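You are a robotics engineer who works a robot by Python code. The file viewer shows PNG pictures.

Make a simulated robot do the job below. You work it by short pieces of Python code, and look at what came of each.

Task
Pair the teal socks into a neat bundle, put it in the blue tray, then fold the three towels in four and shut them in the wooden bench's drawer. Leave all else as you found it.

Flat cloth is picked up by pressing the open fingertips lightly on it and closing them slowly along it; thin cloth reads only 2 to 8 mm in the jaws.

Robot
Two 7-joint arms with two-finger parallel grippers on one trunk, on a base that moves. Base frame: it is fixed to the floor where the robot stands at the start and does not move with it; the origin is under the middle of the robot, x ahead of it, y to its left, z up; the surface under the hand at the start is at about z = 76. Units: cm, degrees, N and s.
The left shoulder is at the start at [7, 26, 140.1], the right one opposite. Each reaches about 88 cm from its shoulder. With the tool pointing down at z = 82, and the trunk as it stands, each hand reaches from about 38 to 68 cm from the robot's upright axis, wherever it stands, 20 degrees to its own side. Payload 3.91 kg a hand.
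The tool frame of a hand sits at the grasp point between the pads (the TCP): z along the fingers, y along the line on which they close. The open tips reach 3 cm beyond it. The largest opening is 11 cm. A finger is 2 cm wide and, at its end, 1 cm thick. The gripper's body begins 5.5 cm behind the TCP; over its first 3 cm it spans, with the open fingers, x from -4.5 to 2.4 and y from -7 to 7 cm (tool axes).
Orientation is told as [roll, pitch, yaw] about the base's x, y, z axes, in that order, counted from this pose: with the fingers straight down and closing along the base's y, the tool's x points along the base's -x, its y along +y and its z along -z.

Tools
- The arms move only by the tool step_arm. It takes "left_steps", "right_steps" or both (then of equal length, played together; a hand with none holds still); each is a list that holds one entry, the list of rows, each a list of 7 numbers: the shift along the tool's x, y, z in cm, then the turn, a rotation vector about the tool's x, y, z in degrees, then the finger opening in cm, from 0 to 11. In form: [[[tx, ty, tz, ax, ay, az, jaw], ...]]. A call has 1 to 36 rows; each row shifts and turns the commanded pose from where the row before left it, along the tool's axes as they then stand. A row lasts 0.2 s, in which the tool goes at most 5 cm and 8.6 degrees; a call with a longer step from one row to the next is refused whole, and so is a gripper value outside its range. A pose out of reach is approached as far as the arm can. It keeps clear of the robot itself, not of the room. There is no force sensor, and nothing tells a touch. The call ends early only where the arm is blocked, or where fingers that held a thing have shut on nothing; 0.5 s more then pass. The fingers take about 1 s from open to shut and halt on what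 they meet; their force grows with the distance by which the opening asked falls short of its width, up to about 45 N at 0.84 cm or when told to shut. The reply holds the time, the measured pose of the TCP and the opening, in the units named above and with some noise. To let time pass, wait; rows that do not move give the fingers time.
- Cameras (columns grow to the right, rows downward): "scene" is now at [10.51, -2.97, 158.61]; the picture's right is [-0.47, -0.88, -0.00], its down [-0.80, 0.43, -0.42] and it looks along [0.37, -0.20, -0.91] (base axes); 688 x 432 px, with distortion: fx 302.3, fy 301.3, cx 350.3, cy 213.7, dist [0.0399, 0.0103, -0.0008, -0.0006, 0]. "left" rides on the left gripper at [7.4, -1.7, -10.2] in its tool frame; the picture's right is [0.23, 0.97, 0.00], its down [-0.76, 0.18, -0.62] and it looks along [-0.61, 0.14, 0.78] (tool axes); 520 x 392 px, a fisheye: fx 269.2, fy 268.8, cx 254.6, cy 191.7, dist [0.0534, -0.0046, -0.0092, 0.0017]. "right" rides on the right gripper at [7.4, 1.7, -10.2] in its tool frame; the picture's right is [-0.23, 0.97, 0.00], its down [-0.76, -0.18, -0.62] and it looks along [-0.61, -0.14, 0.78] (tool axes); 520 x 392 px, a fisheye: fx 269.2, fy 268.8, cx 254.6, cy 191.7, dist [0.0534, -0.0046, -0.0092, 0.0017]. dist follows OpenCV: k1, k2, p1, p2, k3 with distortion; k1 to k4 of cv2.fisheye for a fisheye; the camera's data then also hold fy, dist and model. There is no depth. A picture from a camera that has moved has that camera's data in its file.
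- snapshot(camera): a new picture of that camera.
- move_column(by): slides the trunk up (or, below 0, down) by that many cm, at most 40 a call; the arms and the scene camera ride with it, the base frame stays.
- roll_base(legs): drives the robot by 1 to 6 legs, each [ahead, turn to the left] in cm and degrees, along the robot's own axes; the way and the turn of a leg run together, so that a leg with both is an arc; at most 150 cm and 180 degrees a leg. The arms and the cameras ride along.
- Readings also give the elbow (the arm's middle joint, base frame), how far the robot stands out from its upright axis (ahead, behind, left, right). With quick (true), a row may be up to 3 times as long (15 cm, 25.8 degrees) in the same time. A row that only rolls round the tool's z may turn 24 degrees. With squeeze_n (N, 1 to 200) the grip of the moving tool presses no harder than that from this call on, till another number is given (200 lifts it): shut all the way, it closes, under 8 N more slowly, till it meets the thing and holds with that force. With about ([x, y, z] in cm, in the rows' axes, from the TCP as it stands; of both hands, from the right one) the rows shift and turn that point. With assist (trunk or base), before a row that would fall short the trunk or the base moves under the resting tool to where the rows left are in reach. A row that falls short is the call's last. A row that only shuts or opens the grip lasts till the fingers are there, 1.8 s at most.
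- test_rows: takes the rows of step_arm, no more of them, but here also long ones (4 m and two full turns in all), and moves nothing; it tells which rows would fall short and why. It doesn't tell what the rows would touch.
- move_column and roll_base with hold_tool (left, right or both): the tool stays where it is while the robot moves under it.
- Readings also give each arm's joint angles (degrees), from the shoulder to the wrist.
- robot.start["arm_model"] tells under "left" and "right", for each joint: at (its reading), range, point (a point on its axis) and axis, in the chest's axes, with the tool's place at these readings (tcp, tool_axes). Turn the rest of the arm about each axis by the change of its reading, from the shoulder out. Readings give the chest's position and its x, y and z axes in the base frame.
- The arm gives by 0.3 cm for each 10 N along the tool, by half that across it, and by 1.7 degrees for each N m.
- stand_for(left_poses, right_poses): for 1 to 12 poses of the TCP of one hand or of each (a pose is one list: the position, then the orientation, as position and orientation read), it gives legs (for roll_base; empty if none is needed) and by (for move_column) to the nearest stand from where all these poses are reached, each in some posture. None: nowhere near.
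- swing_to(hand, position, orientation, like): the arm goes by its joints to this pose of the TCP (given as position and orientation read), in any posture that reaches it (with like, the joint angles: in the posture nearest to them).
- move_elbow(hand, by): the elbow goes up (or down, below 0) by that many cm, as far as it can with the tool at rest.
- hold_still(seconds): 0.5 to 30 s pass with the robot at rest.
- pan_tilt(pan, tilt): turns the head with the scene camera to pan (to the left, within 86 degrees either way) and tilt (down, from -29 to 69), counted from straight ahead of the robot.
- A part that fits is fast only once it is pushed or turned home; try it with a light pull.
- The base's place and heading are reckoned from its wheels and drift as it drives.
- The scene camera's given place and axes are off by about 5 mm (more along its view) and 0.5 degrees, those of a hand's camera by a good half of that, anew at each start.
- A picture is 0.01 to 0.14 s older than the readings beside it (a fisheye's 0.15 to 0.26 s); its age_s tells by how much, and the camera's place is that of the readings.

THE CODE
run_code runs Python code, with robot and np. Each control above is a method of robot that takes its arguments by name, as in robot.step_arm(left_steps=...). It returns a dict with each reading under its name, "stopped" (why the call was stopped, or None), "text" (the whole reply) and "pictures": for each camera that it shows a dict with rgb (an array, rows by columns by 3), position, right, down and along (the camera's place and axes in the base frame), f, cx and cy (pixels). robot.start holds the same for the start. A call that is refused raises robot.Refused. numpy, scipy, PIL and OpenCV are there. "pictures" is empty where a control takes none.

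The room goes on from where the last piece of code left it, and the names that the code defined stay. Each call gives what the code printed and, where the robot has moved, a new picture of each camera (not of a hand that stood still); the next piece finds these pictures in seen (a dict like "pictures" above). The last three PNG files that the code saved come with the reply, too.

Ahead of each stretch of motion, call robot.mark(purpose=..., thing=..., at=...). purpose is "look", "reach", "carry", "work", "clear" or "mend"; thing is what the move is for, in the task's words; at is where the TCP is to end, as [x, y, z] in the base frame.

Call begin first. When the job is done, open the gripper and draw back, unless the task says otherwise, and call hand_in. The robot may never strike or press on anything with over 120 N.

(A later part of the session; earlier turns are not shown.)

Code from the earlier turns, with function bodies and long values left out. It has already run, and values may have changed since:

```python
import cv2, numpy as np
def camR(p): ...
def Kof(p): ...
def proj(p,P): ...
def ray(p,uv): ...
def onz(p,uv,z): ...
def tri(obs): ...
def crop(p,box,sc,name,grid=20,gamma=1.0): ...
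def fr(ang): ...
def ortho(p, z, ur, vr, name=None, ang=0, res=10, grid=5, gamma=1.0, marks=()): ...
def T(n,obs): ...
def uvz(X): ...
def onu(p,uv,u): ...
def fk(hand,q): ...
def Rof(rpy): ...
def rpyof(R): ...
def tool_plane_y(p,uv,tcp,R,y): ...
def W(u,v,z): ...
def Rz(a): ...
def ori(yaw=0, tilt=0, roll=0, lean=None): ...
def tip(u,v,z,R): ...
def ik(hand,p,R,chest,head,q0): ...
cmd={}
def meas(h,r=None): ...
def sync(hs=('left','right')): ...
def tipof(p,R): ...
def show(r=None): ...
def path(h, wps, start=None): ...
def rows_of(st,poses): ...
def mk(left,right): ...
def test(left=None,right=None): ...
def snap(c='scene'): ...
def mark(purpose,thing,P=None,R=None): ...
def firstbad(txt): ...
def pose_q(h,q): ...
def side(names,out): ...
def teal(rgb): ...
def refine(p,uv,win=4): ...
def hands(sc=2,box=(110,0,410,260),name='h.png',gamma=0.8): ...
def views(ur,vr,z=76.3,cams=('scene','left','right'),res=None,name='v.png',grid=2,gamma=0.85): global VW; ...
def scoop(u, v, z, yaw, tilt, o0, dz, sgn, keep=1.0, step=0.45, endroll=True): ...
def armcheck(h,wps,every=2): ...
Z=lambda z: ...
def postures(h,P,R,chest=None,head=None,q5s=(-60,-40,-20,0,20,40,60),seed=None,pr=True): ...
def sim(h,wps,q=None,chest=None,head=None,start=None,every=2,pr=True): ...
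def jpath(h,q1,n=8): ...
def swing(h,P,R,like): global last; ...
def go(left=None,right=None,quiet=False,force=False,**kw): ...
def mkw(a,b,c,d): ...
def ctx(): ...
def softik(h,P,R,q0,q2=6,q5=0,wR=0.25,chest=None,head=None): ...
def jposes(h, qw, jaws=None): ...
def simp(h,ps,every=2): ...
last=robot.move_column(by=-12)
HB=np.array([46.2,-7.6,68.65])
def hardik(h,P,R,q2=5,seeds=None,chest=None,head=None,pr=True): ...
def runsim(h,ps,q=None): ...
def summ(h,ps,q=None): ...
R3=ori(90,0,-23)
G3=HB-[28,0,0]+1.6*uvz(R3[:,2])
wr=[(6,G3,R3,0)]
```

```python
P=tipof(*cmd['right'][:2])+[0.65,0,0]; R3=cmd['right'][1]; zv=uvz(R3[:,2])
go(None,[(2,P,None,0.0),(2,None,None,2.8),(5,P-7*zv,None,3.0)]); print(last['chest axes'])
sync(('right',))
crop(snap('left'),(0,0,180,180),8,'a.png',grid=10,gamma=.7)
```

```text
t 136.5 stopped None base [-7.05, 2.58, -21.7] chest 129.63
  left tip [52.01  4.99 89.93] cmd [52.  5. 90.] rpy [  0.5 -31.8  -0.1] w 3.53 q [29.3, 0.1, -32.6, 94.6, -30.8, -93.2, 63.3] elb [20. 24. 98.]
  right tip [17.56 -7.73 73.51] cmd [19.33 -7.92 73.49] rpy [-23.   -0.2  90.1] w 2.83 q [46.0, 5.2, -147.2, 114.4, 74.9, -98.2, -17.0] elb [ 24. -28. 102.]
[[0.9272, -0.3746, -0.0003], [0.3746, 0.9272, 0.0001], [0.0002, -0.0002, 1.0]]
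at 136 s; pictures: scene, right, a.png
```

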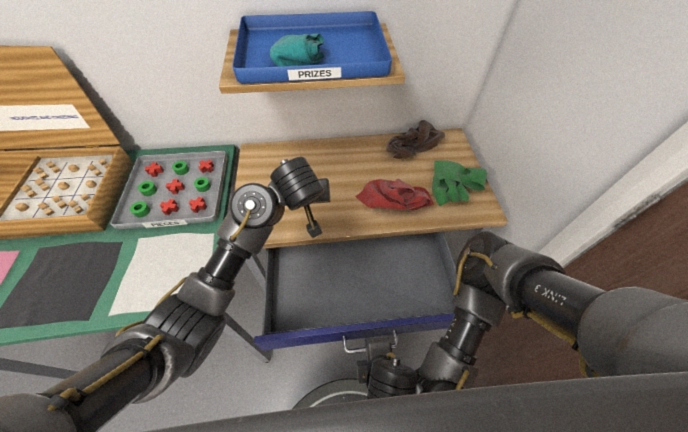

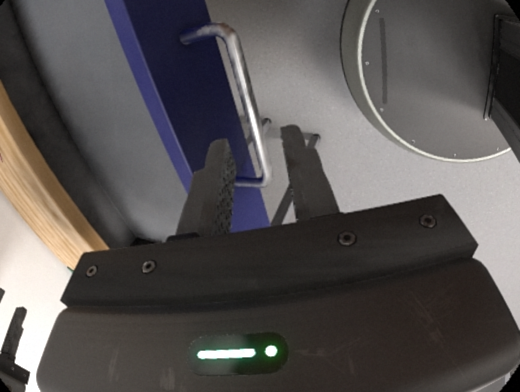

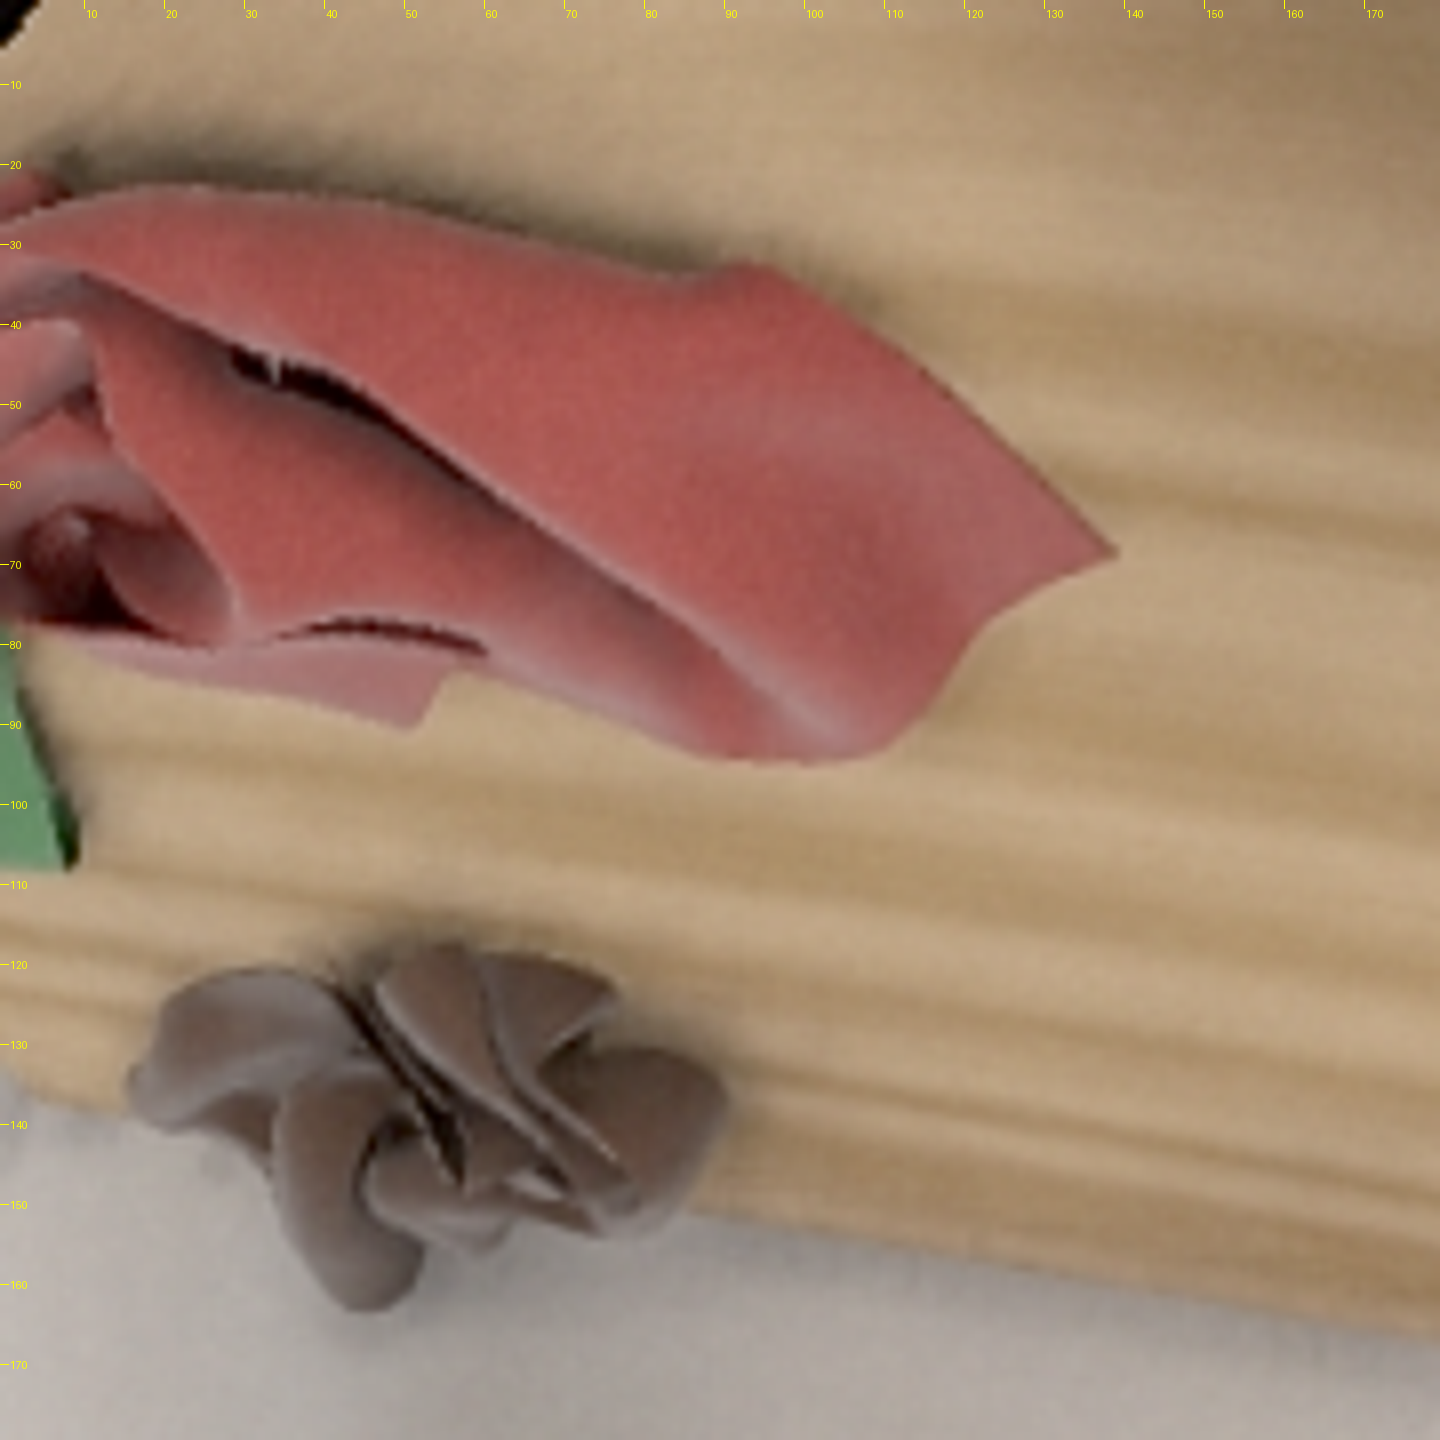

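```python
RA=ori(-3,18,-2); Ph=np.array([61.5-8.5,-9.4,84.0])
qs=hardik('right',Ph,RA,q2=5)
def jpath(h,q1,n=8):
    q0=np.array(last[h+'_joint angles']); ch,hd=ctx(); Rb_=Rz(hd)
    for s_ in np.linspace(0,1,n+1):
        p,R,pts,_=fk(h,q0+(q1-q0)*s_); print('  tip',tipof(Rb_@p+ch,Rb_@R).round(1),'dir',uvz(Rb_@R[:,2]),'j6',uvz(Rb_@pts[5]+ch).round(0),'elb',uvz(Rb_@pts[3]+ch).round(0))
jpath('right',qs[0])
```

```text
[ 29.  -3. -27.  82.  -4. -94.  34.] elb [ 20. -23.  98.] j5 [ 40. -12. 102.] j6 [ 46.  -8. 105.]
  tip [17.6 -7.6 73.5] dir [ 0.39  0.01 -0.92] j6 [ 9. -8. 94.] elb [ 25. -28. 101.]
  tip [21.9 -0.7 76.2] dir [ 0.45  0.07 -0.89] j6 [12. -2. 96.] elb [ 24. -26. 101.]
  tip [27.2  4.1 79.5] dir [ 0.51  0.09 -0.86] j6 [16.  2. 98.] elb [ 23. -25. 100.]
  tip [33.   6.6 82.7] dir [ 0.54  0.08 -0.84] j6 [ 21.   5. 101.] elb [ 23. -24. 100.]
  tip [38.8  6.6 85.5] dir [ 0.56  0.04 -0.83] j6 [ 27.   6. 104.] elb [ 22. -24. 100.]
  tip [44.3  4.6 87.2] dir [ 0.54 -0.   -0.84] j6 [ 32.   5. 106.] elb [ 22. -23.  99.]
  tip [48.7  0.9 87.5] dir [ 0.49 -0.04 -0.87] j6 [ 38.   2. 107.] elb [ 21. -23.  99.]
  tip [51.7 -4.  86.4] dir [ 0.41 -0.06 -0.91] j6 [ 43.  -3. 107.] elb [ 20. -23.  98.]
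  tip [53.  -9.4 84. ] dir [ 0.31 -0.05 -0.95] j6 [ 46.  -8. 105.] elb [ 20. -23.  98.]
at 136 s; pictures: none, as the robot has not moved
```

```python
RW=ori(-38,60,0)
ql=hardik('left',(36,20,88),RW,q2=6)
pl_=jposes('left',[(11,ql[0])],[4.5]); summ('left',pl_)
for tgt in ((19,-11,80),(20,-14,80)):
    wr=[(8,tgt,ori(80,0,-28),4.2)]; summ('right',wr); r=test(pl_,wr)
```

```text
[-12.  13.  14. 123. -64. -31.  33.] elb [-6. 35. 93.] j5 [16. 38. 99.] j6 [21. 32. 99.]
left n 11 err 0.0 qend [-14.  28.  -2. 124. -43. -29.  36.] 
   qmin [-14.   0. -32.  95. -45. -92.  36.] qmax [ 29.  28.  -2. 124. -31. -29.  63.] maxdq 9.0 
   elb [-6. 25. 93.] [19. 43. 98.] j6 [21.  5. 99.] [ 40.  32. 108.] tip [36.   5.2 86.7] [51.9 20.  89.7]
right n 8 err 0.0 qend [  55.    8. -145.  128.   45. -109.   20.] 
   qmin [  46.    7. -145.  116.   45. -109.  -11.] qmax [  55.    9. -145.  128.   67.  -98.   20.] maxdq 7.0 
   elb [ 25. -30. 102.] [ 29. -29. 106.] j6 [ 9. -9. 94.] [ 9. -8. 99.] tip [ 17.6 -11.   73.8] [19.  -7.9 80. ]
left_steps 11 max step 3.64 6.46
right_steps 11 max step 1.32 1.74
every row is in reach
right n 8 err 0.0 qend [  57.   14. -145.  131.   40. -105.   23.] 
   qmin [  46.    7. -145.  116.   40. -105.  -11.] qmax [  57.   14. -145.  131.   67.  -98.   23.] maxdq 7.0 
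   elb [ 25. -34. 102.] [ 29. -29. 107.] j6 [  9. -12.  94.] [10. -8. 99.] tip [ 17.7 -14.   73.8] [20. -8. 80.]
left_steps 11 max step 3.64 6.46
right_steps 11 max step 1.67 1.74
every row is in reach
at 136 s; pictures: scene
```

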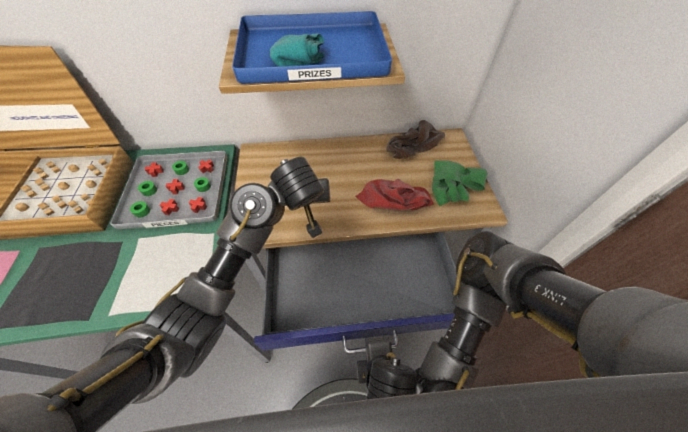

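```python
RW=ori(-28,58,0)
ql=hardik('left',(37,19,88),RW,q2=6)
pl_=jposes('left',[(11,ql[0])],[4.5]); summ('left',pl_)
wr=[(8,(21,-15,79),ori(80,0,-28),4.2)]
mark('reach','red towel',(62,-9.4,76.3),RA)
go(pl_,wr)
jpath('right',qs[0])
```

```text
[-14.  10.   6. 126. -48. -42.  29.] elb [-7. 33. 93.] j5 [15. 33. 99.] j6 [ 21.  28. 100.]
left n 11 err 0.0 qend [-14.  25. -10. 126. -28. -41.  32.] 
   qmin [-14.   0. -32.  95. -40. -92.  32.] qmax [ 29.  25. -10. 126. -28. -41.  63.] maxdq 8.0 
   elb [-6. 25. 93.] [19. 41. 98.] j6 [ 21.   5. 100.] [ 40.  28. 108.] tip [37.   5.1 86.3] [51.8 19.  89.7]
t 139.1 stopped None base [-7.05, 2.58, -21.7] chest 129.61
  left tip [37.01 18.96 87.92] cmd [37. 19. 88.] rpy [ -0.2 -57.9 -27.9] w 4.42 q [-13.2, 27.8, -13.1, 126.5, -24.2, -41.1, 32.9] elb [-6. 43. 96.]
  right tip [ 20.97 -14.9   79.03] cmd [ 21. -15.  79.] rpy [-28.    0.3  79.9] w 4.23 q [56.1, 17.2, -143.6, 128.8, 41.2, -102.3, 18.3] elb [ 28. -35. 107.]
  tip [ 21.1 -14.7  79.1] dir [ 0.46 -0.08 -0.88] j6 [ 11. -13.  99.] elb [ 28. -35. 107.]
  tip [25.8 -7.1 80.9] dir [ 0.54  0.   -0.84] j6 [14. -7. 99.] elb [ 28. -33. 106.]
  tip [30.9 -1.4 83.7] dir [ 0.6   0.04 -0.8 ] j6 [ 18.  -2. 101.] elb [ 27. -31. 104.]
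  tip [36.4  2.  86.8] dir [ 0.64  0.04 -0.77] j6 [ 22.   1. 104.] elb [ 26. -29. 103.]
  tip [41.8  3.  89.4] dir [ 0.65  0.01 -0.76] j6 [ 28.   3. 106.] elb [ 25. -28. 102.]
  tip [46.7  1.8 90.8] dir [ 0.62 -0.03 -0.79] j6 [ 33.   2. 108.] elb [ 24. -26. 101.]
  tip [50.5 -1.1 90.4] dir [ 0.55 -0.06 -0.83] j6 [ 38.   0. 109.] elb [ 23. -25. 100.]
  tip [52.8 -5.1 88.1] dir [ 0.44 -0.08 -0.89] j6 [ 43.  -3. 108.] elb [ 21. -24.  99.]
  tip [53.  -9.4 84. ] dir [ 0.31 -0.05 -0.95] j6 [ 46.  -8. 105.] elb [ 20. -23.  98.]
at 139 s; pictures: scene, right, left
```

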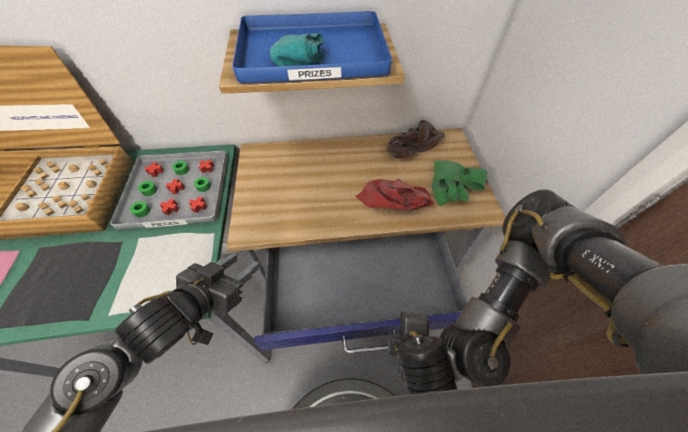

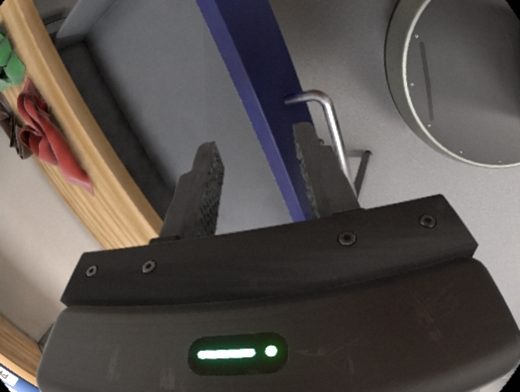

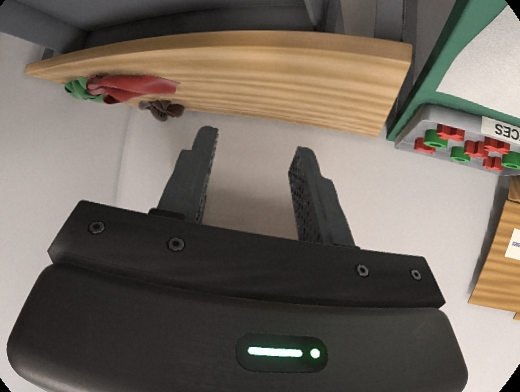

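```python
swing('right',Ph,RA,qs[0])
last=robot.roll_base(legs=[[8.5,0]]); sync(); show()
RJ=snap('right'); crop(RJ,(0,0,360,260),4,'a.png',gamma=.7)
views((50,74),(-26,-2),z=76.2,cams=('scene','right'),grid=1)
```

```text
t 142.7 stopped None base [-7.05, 2.58, -21.7] chest 129.6
  left tip [37.05 18.95 87.9 ] cmd [37. 19. 88.] rpy [ -0.2 -57.9 -27.8] w 4.42 q [-13.1, 27.8, -13.1, 126.4, -24.2, -41.1, 32.9] elb [-6. 43. 96.]
  right tip [52.98 -9.33 83.97] cmd [52.98 -9.33 83.97] rpy [ -1.9 -18.3  -3.1] w 4.23 q [28.8, -2.7, -29.9, 82.1, 7.2, -94.1, 25.6] elb [ 20. -23.  98.]
t 144.4 stopped None base [0.61, -0.04, -22.1] chest 129.61
  left tip [45.48 19.02 87.95] cmd [45.48 19.02 87.95] rpy [ -0.2 -58.  -27.9] w 4.42 q [-13.1, 27.8, -13.1, 126.4, -24.2, -41.1, 32.9] elb [ 3. 43. 96.]
  right tip [61.48 -9.27 84.07] cmd [61.48 -9.27 84.07] rpy [ -1.9 -17.9  -3. ] w 4.23 q [29.0, -2.9, -29.5, 81.7, 7.1, -94.4, 25.3] elb [ 28. -23.  98.]
at 144 s; pictures: scene, right, left, a.png, v.png
```

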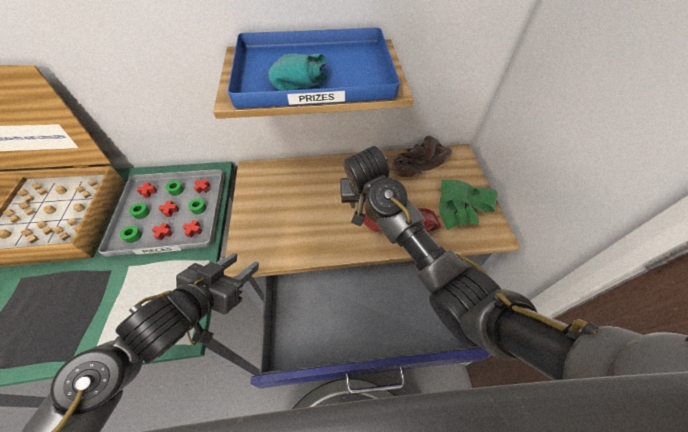

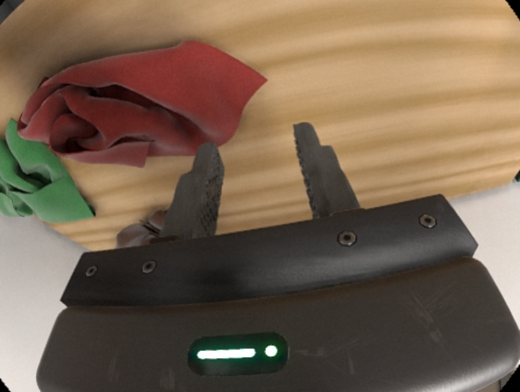

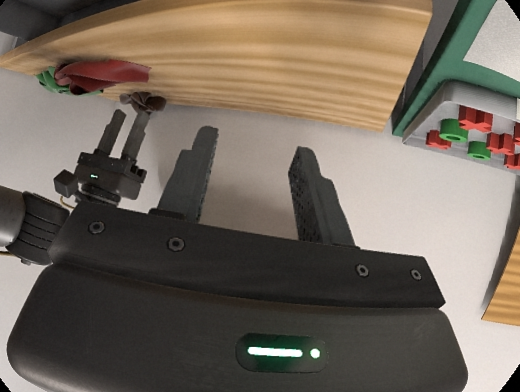

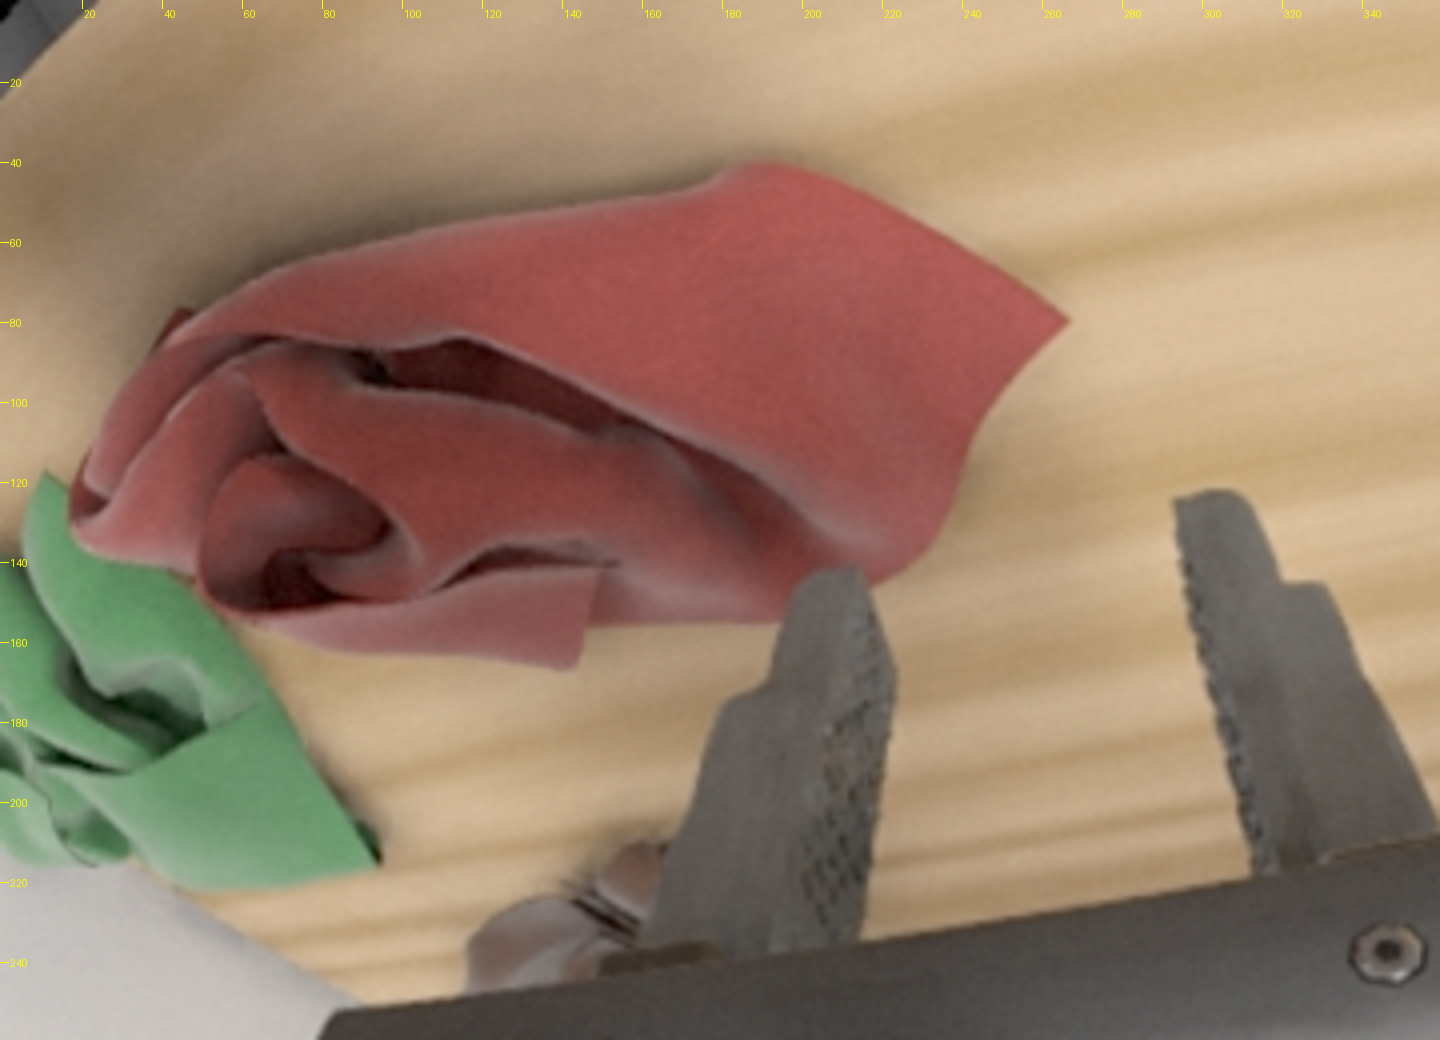

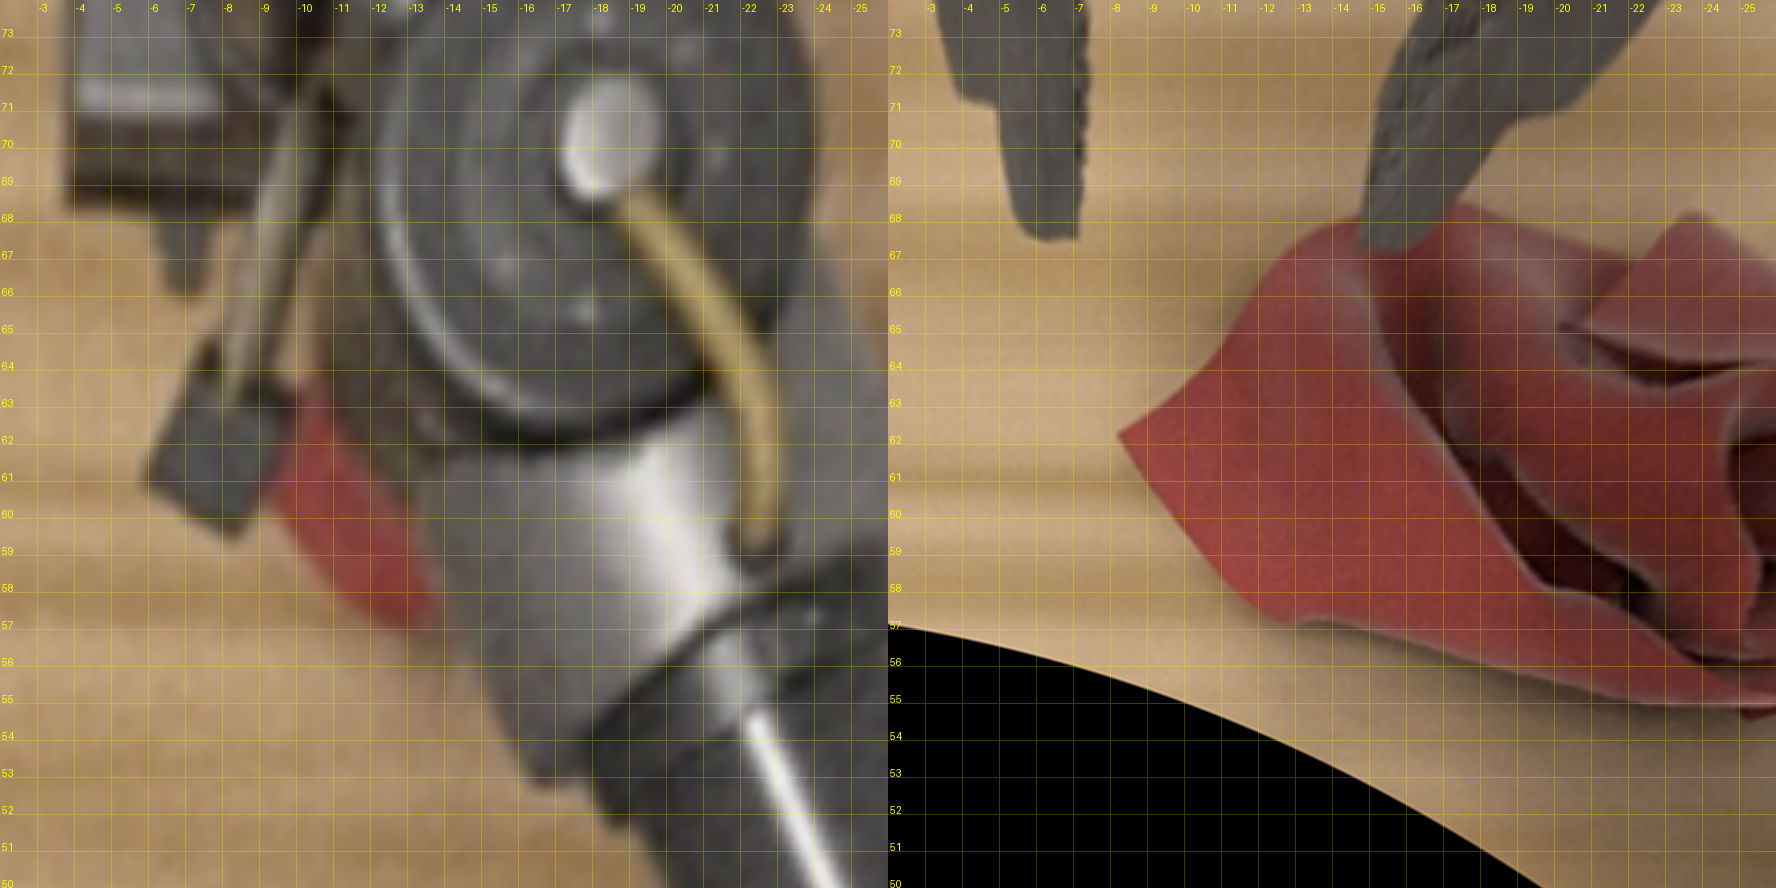

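```python
def edge_grasp(c,yaw,tilt,sgn,o0=4.1,t=0.12,press=0.12,keep=0.5,ztab=76.0,down=6,n=6):
    # c: (u,v) centre between the pads; outer finger on tool side sgn*y stands on the table; t: thickness under inner finger
    y=uvz(ori(yaw)[:,1]); c=np.array([c[0],c[1],0.]); w=[]
    def at(o):
        ro=np.degrees(np.arctan((t+0.02)/(max(o,1.5)+1))); z=ztab+np.sin(np.radians(abs(tilt)))+(max(o,1.5)/2+1)*np.sin(np.radians(ro))-press
        return c-sgn*keep*(o0-max(o,0.4))/2*y+Z(z),ori(yaw,tilt,-sgn*ro)
    P,R=at(o0); w.append((down,P,R,o0))
    cl=[]
    for nn,o in ((n//2,(o0+1.2)/2),(n//2,1.2),(2,0.0)):
        P,R=at(o); cl.append((nn,P,R,o))
    return w,cl+[(1,None,None,0.0)]
dn,cl=edge_grasp((62.0,-9.4),-8,18,+1,down=7)
go(None,dn); go(None,cl)
crop(snap('right'),(80,20,380,240),5,'a.png',gamma=.7)
```

```text
t 146.0 stopped None base [0.61, -0.04, -22.2] chest 129.61
  left tip [45.53 19.02 87.93] cmd [45.48 19.02 87.95] rpy [ -0.2 -57.9 -27.8] w 4.42 q [-13.1, 27.8, -13.1, 126.4, -24.2, -41.1, 32.9] elb [ 3. 43. 96.]
  right tip [62.03 -9.44 76.38] cmd [62.   -9.4  76.27] rpy [ -1.8 -17.9  -7.9] w 4.23 q [28.2, -4.0, -30.9, 68.0, 9.6, -81.3, 29.2] elb [ 28. -22.  98.]
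t 148.3 stopped None base [0.61, -0.04, -22.2] chest 129.6
  left tip [45.53 19.03 87.92] cmd [45.48 19.02 87.95] rpy [ -0.2 -57.9 -27.8] w 4.42 q [-13.1, 27.8, -13.1, 126.4, -24.2, -41.1, 32.9] elb [ 3. 43. 96.]
  right tip [ 61.92 -10.25  76.42] cmd [ 61.87 -10.32  76.29] rpy [ -3.1 -17.8  -7.9] w 0.22 q [28.4, -3.1, -31.9, 68.4, 10.1, -82.3, 29.4] elb [ 28. -22.  98.]
at 148 s; pictures: scene, right, a.png
```

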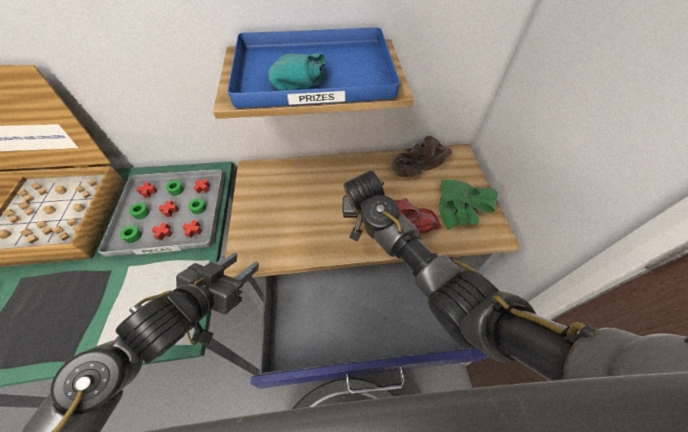

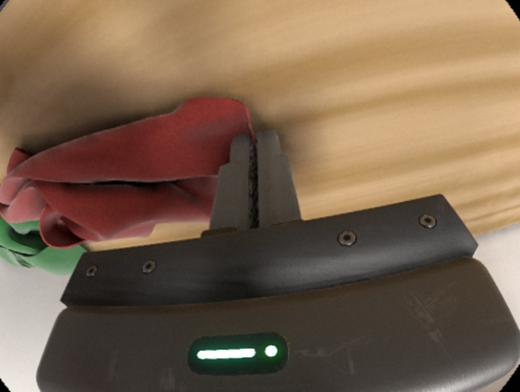

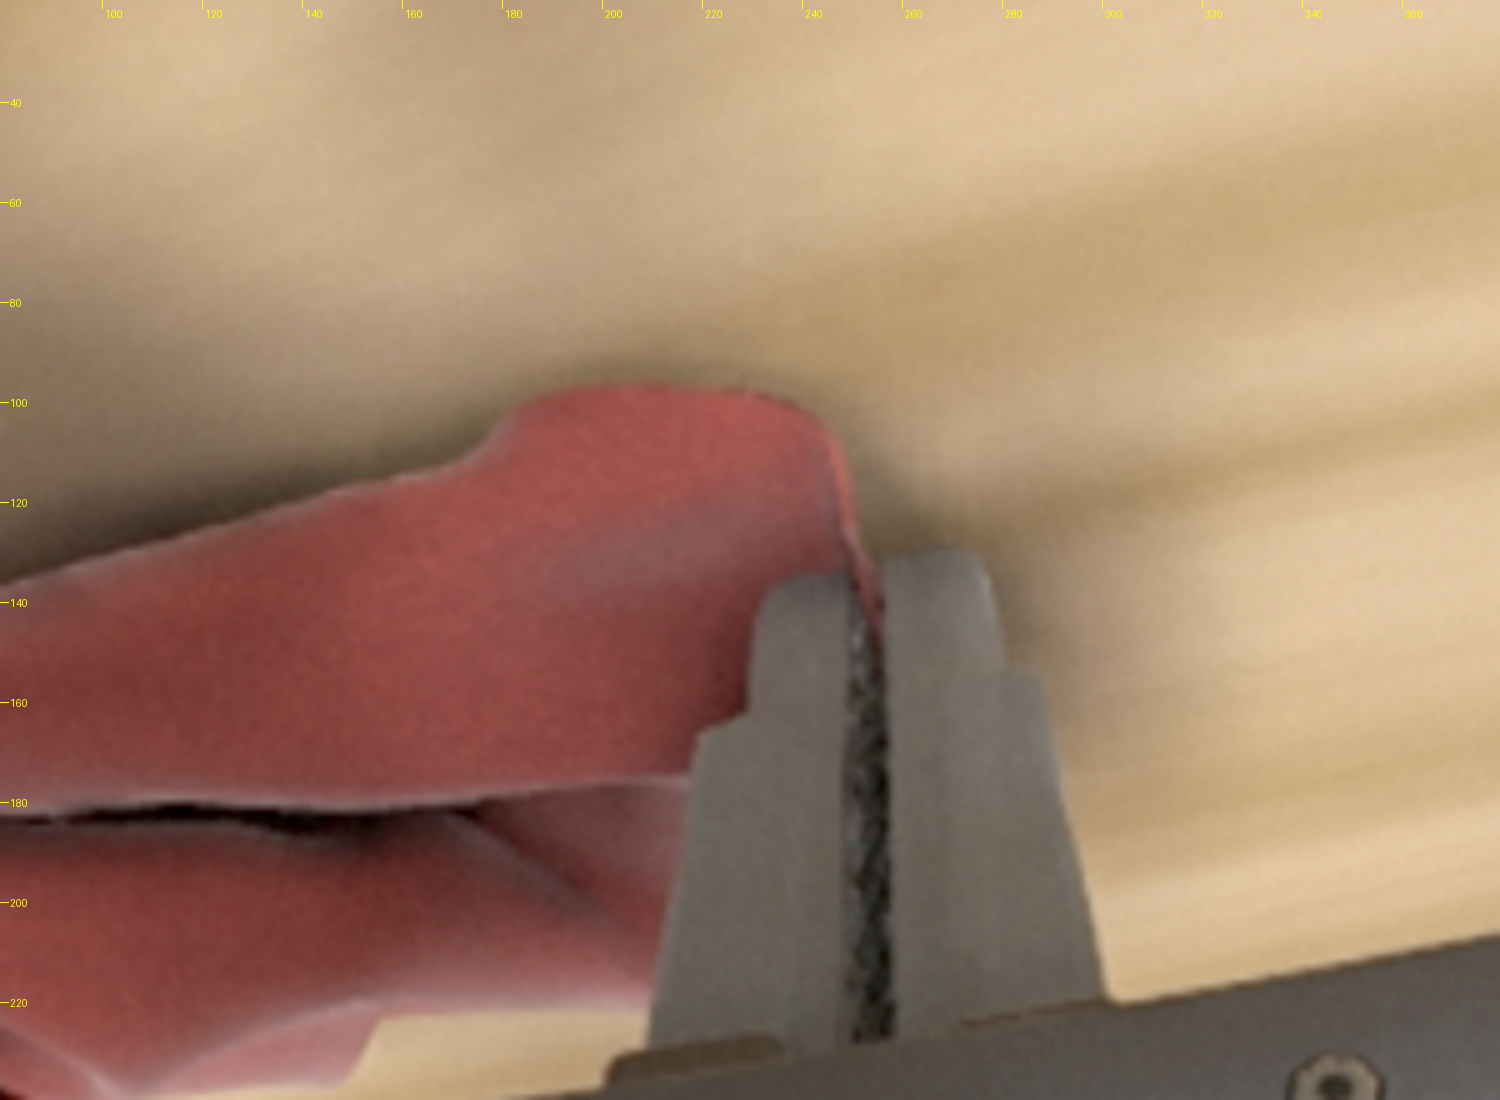

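```python
def jplan(h,wps,jaws=None):
    q=np.array(last[h+'_joint angles']); qw=[]
    for n,P,R,q2,q5 in wps:
        q=softik(h,P,R,q,q2,q5); qw.append((n,q))
    return jposes(h,qw,jaws)
ps=jplan('right',[(4,(60.5,-11.5,83),ori(2,lean=(24,3)),2,5),(8,(56,-13,100),ori(45,lean=(46,12)),6,5),(10,(51,-12,120),ori(100,lean=(68,18)),10,5)])
o=summ('right',ps); test(None,ps); print(o[::3,14:].round(1).tolist(), uvz(ps[-1][1].T))
```

```text
right n 22 err 0.01 qend [  31.   -2.  -22.  142.   -9. -107.  -66.] 
   qmin [  13.   -4.  -32.   71.  -11. -107.  -66.] qmax [ 31.   3. -14. 142.   9. -82.  29.] maxdq 7.0 
   elb [ 19. -27.  93.] [ 29. -23.  99.] j6 [ 34. -17.  98.] [ 55.  -9. 128.] tip [ 54.  -13.1  76.9] [ 61.7 -10.3 119.3]
right_steps 22 max step 2.62 7.62
every row is in reach
[[61.7, -10.3, 76.9], [60.5, -11.4, 82.9], [59.4, -11.8, 89.9], [57.4, -12.4, 96.7], [55.6, -13.1, 101.5], [55.2, -12.4, 109.0], [54.5, -11.4, 116.2], [54.0, -11.0, 119.3]] [[ 0.19 -0.98 -0.06]
 [-0.41 -0.02 -0.91]
 [ 0.89  0.2  -0.4 ]]
at 148 s; pictures: scene
```

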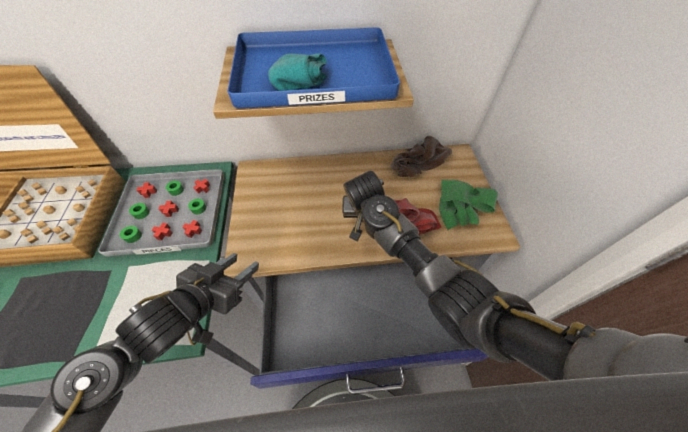

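```python
ps=jplan('right',[(4,(60.5,-11.5,83),ori(2,lean=(24,3)),2,5),(7,(56.5,-12.5,97),ori(45,lean=(44,12)),6,5),(8,(53,-11,111),ori(100,lean=(60,17)),10,5)])
o=summ('right',ps)
mark('work','red towel',(53,-11,118),ps[-1][1])
go(None,ps)
last=robot.move_column(by=7); sync(); show()
def both(name='h.png',sbox=(230,100,460,340),ssc=4,lbox=(0,0,520,260),lsc=3,g=.7,cam='left'):
    global SS,SL
    SS=snap(); SL=snap(cam); crop(SS,sbox,ssc,'a.png',gamma=g); crop(SL,lbox,lsc,name,gamma=g)
both()
```

```text
right n 19 err 0.0 qend [  18.   -5.  -17.  140.  -12. -100.  -71.] 
   qmin [  12.   -5.  -32.   71.  -16. -100.  -71.] qmax [ 28.   3. -14. 140.  10. -82.  29.] maxdq 10.0 
   elb [ 18. -27.  93.] [ 27. -22.  97.] j6 [ 35. -16.  98.] [ 55.  -9. 122.] tip [ 53.1 -12.5  76.9] [ 61.7 -10.3 111. ]
Traceback (most recent call last):
  File "code74", line 5, in <module>
    go(None,ps)
    ~~^^^^^^^^^
  File "code44", line 9, in go
    r=_go(left,right,quiet,**kw)
  File "code10", line 45, in go
    a=np.array(rows_of(cmd[h],v)); assert np.linalg.norm(a[:,:3],axis=1).max()<=4.99 and np.linalg.norm(a[:,3:6],axis=1).max()<=8.55,(h,np.linalg.norm(a[:,:3],axis=1).max(),np.linalg.norm(a[:,3:6],axis=1).max())
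                                          ^^^^^^^^^^^^^^^^^^^^^^^^^^^^^^^^^^^^^^^^^^^^^^^^^^^^^^^^^^^^^^^^^^^^^^^^^^^^^^^^^^^^^^^^^^
AssertionError: ('right', np.float64(2.4216710160158432), np.float64(9.238814089085126))
at 148 s; pictures: scene
```

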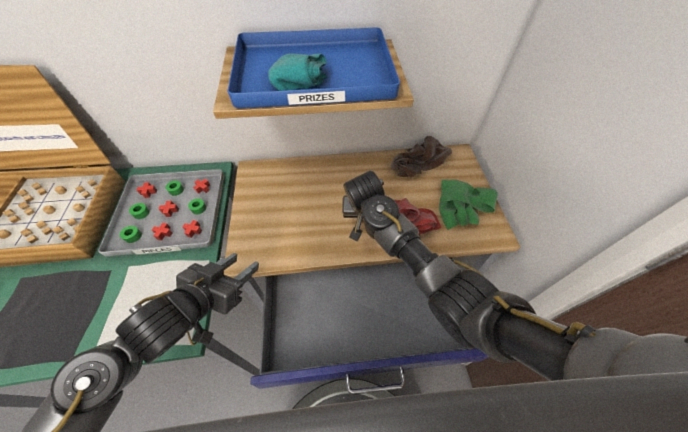

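```python
ps=jplan('right',[(4,(60.5,-11.5,83),ori(2,lean=(24,3)),2,5),(8,(57,-12.5,97),ori(45,lean=(44,12)),6,5),(10,(54,-11,111),ori(100,lean=(60,15)),12,5)])
o=summ('right',ps)
go(None,ps)
last=robot.move_column(by=7); sync(); show()
def both(name='h.png',sbox=(230,100,460,340),ssc=4,lbox=(0,0,520,260),lsc=3,g=.7,cam='left'):
    global SS,SL
    SS=snap(); SL=snap(cam); crop(SS,sbox,ssc,'a.png',gamma=g); crop(SL,lbox,lsc,name,gamma=g)
both()
```

```text
right n 22 err 0.0 qend [ 18.  -5. -16. 138. -15. -97. -69.] 
   qmin [ 13.  -5. -32.  71. -17. -97. -69.] qmax [ 28.   3. -13. 138.  10. -83.  29.] maxdq 8.0 
   elb [ 19. -27.  93.] [ 27. -22.  97.] j6 [ 35. -16.  98.] [ 55.  -9. 122.] tip [ 54.  -12.6  76.9] [ 61.7 -10.3 111. ]
t 153.0 stopped None base [0.61, -0.04, -22.1] chest 129.6
  left tip [45.55 19.03 87.91] cmd [45.48 19.02 87.95] rpy [ -0.2 -57.9 -27.8] w 4.42 q [-13.1, 27.8, -13.1, 126.4, -24.2, -41.1, 32.9] elb [ 3. 43. 96.]
  right tip [ 54.09 -10.94 110.98] cmd [ 54.03 -10.99 110.99] rpy [-60.4  -3.7 102. ] w 0.22 q [17.6, -6.2, -14.5, 138.6, -17.1, -97.1, -69.2] elb [ 22. -21.  95.]
t 154.5 stopped None base [0.61, -0.04, -22.2] chest 136.61
  left tip [45.57 19.03 94.86] cmd [45.57 19.03 94.86] rpy [ -0.3 -57.9 -27.7] w 4.42 q [-13.1, 27.8, -13.1, 126.3, -24.2, -41.1, 32.9] elb [  3.  43. 103.]
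  right tip [ 54.12 -10.97 117.87] cmd [ 54.12 -10.97 117.87] rpy [-60.2  -3.3 102. ] w 0.22 q [17.6, -6.6, -14.0, 138.5, -18.3, -97.2, -68.8] elb [ 22. -21. 102.]
at 155 s; pictures: scene, right, left, a.png, h.png
```

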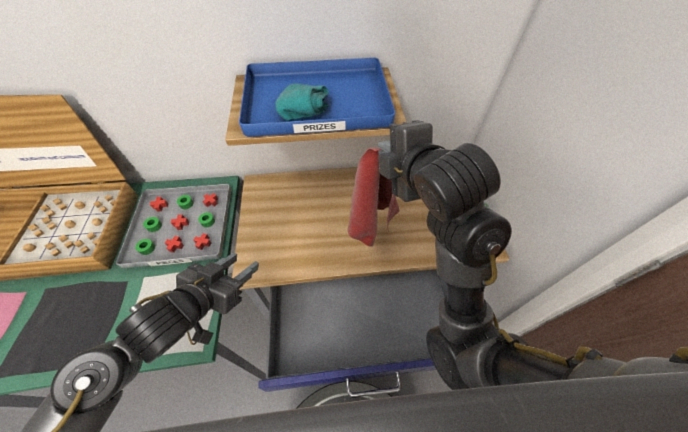

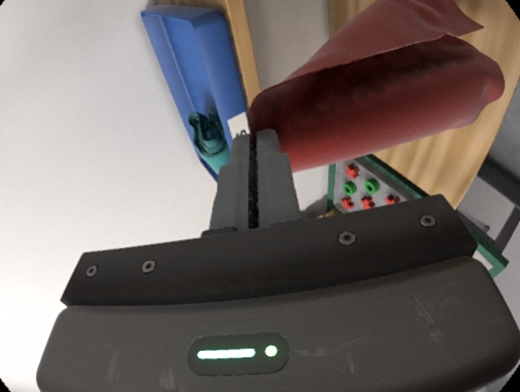

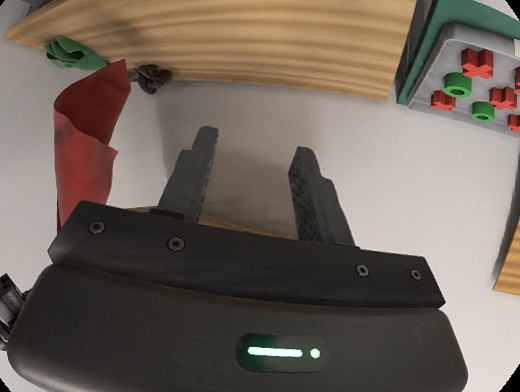

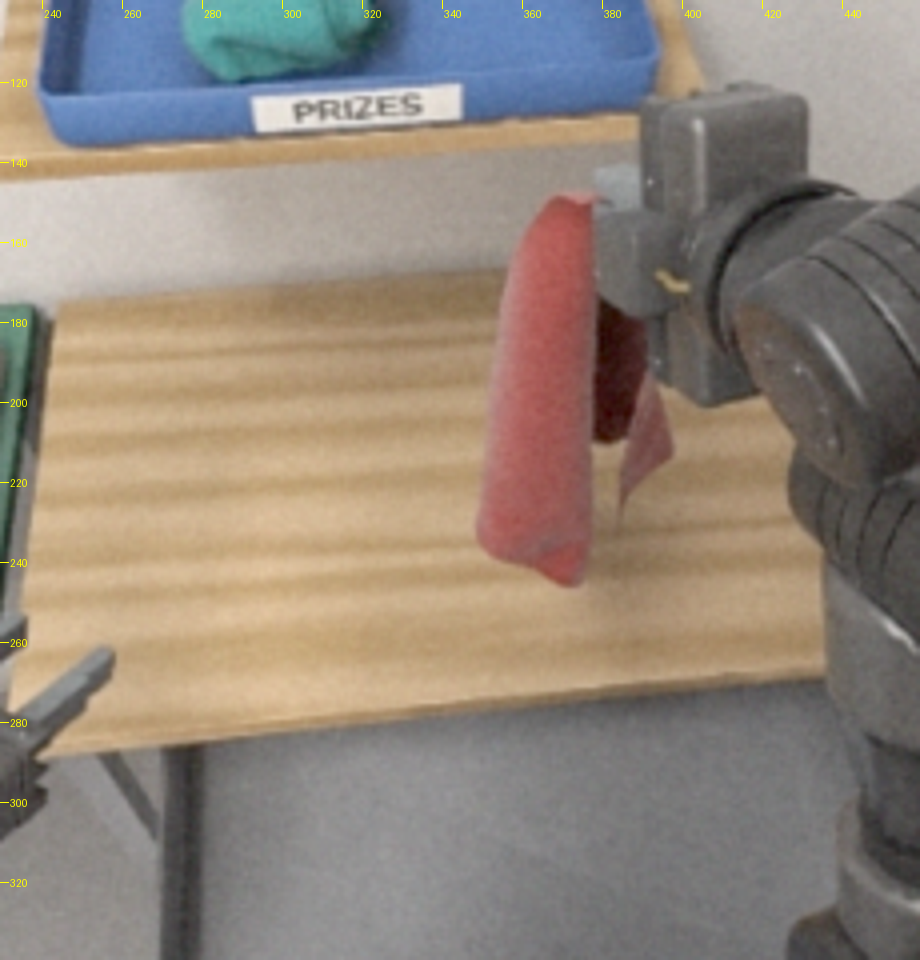

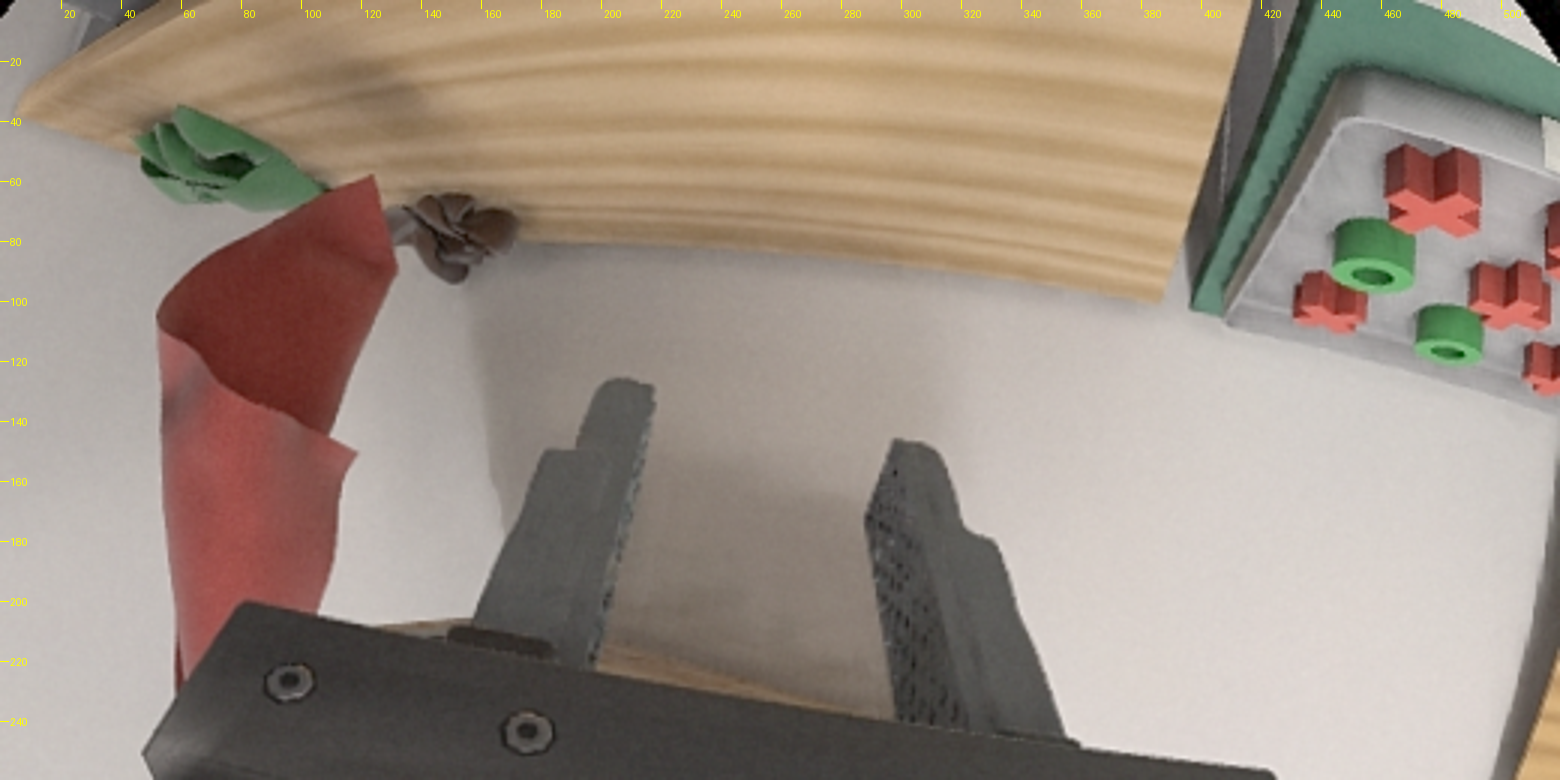

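```python
SR=snap('right')
T('lowest',[(SS,(384.5,228)),(SL,(124,58))])
def epi(p,uv,others,ds):
    d=ray(p,uv)[0]; o=np.array(p['position'])
    for s_ in ds:
        X=o+d*s_; print(' ',s_,uvz(X).round(1),[proj(q,X)[0].round(0).tolist() for q in others])
print('lowest ray'); epi(SL,(124,58),[SS,SR],range(36,54,3))
print('side ray'); epi(SL,(118.5,150.5),[SS,SR],range(30,50,2))
print('bend ray'); epi(SL,(52,106),[SS,SR],range(30,50,3))
crop(SR,(230,0,520,190),5,'b.png',gamma=.55); crop(SL,(20,30,170,250),5,'c.png',gamma=.6,grid=10)
```

```text
lowest [ 50.58 -36.8   80.86] uv 60.69 -15.17 [1.28, 1.28]
lowest ray
  36 [52.6 -2.8 85.7] [[343.0, 244.0], [471.0, 97.0]]
  39 [54.4 -5.  84.8] [[350.0, 239.0], [466.0, 76.0]]
  42 [56.1 -7.3 84. ] [[358.0, 234.0], [461.0, 54.0]]
  45 [57.9 -9.6 83.2] [[365.0, 230.0], [456.0, 33.0]]
  48 [ 59.6 -11.9  82.3] [[372.0, 226.0], [449.0, 13.0]]
  51 [ 61.4 -14.2  81.5] [[379.0, 222.0], [443.0, -6.0]]
side ray
  30 [51.   1.9 96.8] [[322.0, 228.0], [434.0, 165.0]]
  32 [52.3  0.3 96.8] [[328.0, 223.0], [429.0, 150.0]]
  34 [53.6 -1.2 96.9] [[335.0, 218.0], [423.0, 135.0]]
  36 [54.9 -2.7 97. ] [[340.0, 213.0], [417.0, 119.0]]
  38 [56.2 -4.2 97. ] [[346.0, 208.0], [410.0, 103.0]]
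  40 [57.5 -5.7 97.1] [[352.0, 203.0], [402.0, 87.0]]
  42 [58.8 -7.2 97.2] [[357.0, 198.0], [394.0, 71.0]]
  44 [60.1 -8.8 97.3] [[363.0, 193.0], [386.0, 55.0]]
  46 [ 61.4 -10.3  97.3] [[368.0, 188.0], [377.0, 39.0]]
  48 [ 62.7 -11.8  97.4] [[373.0, 184.0], [368.0, 23.0]]
bend ray
  30 [44.5 -2.3 93.4] [[343.0, 258.0], [503.0, 158.0]]
  33 [45.8 -5.  93.2] [[354.0, 252.0], [504.0, 132.0]]
  36 [47.1 -7.7 93. ] [[365.0, 247.0], [504.0, 104.0]]
  39 [ 48.4 -10.4  92.7] [[375.0, 242.0], [502.0, 75.0]]
  42 [ 49.7 -13.1  92.5] [[385.0, 237.0], [498.0, 45.0]]
  45 [ 51.  -15.8  92.3] [[395.0, 232.0], [493.0, 14.0]]
  48 [ 52.3 -18.4  92.1] [[404.0, 227.0], [486.0, -16.0]]
at 158 s; pictures: b.png, c.png
```

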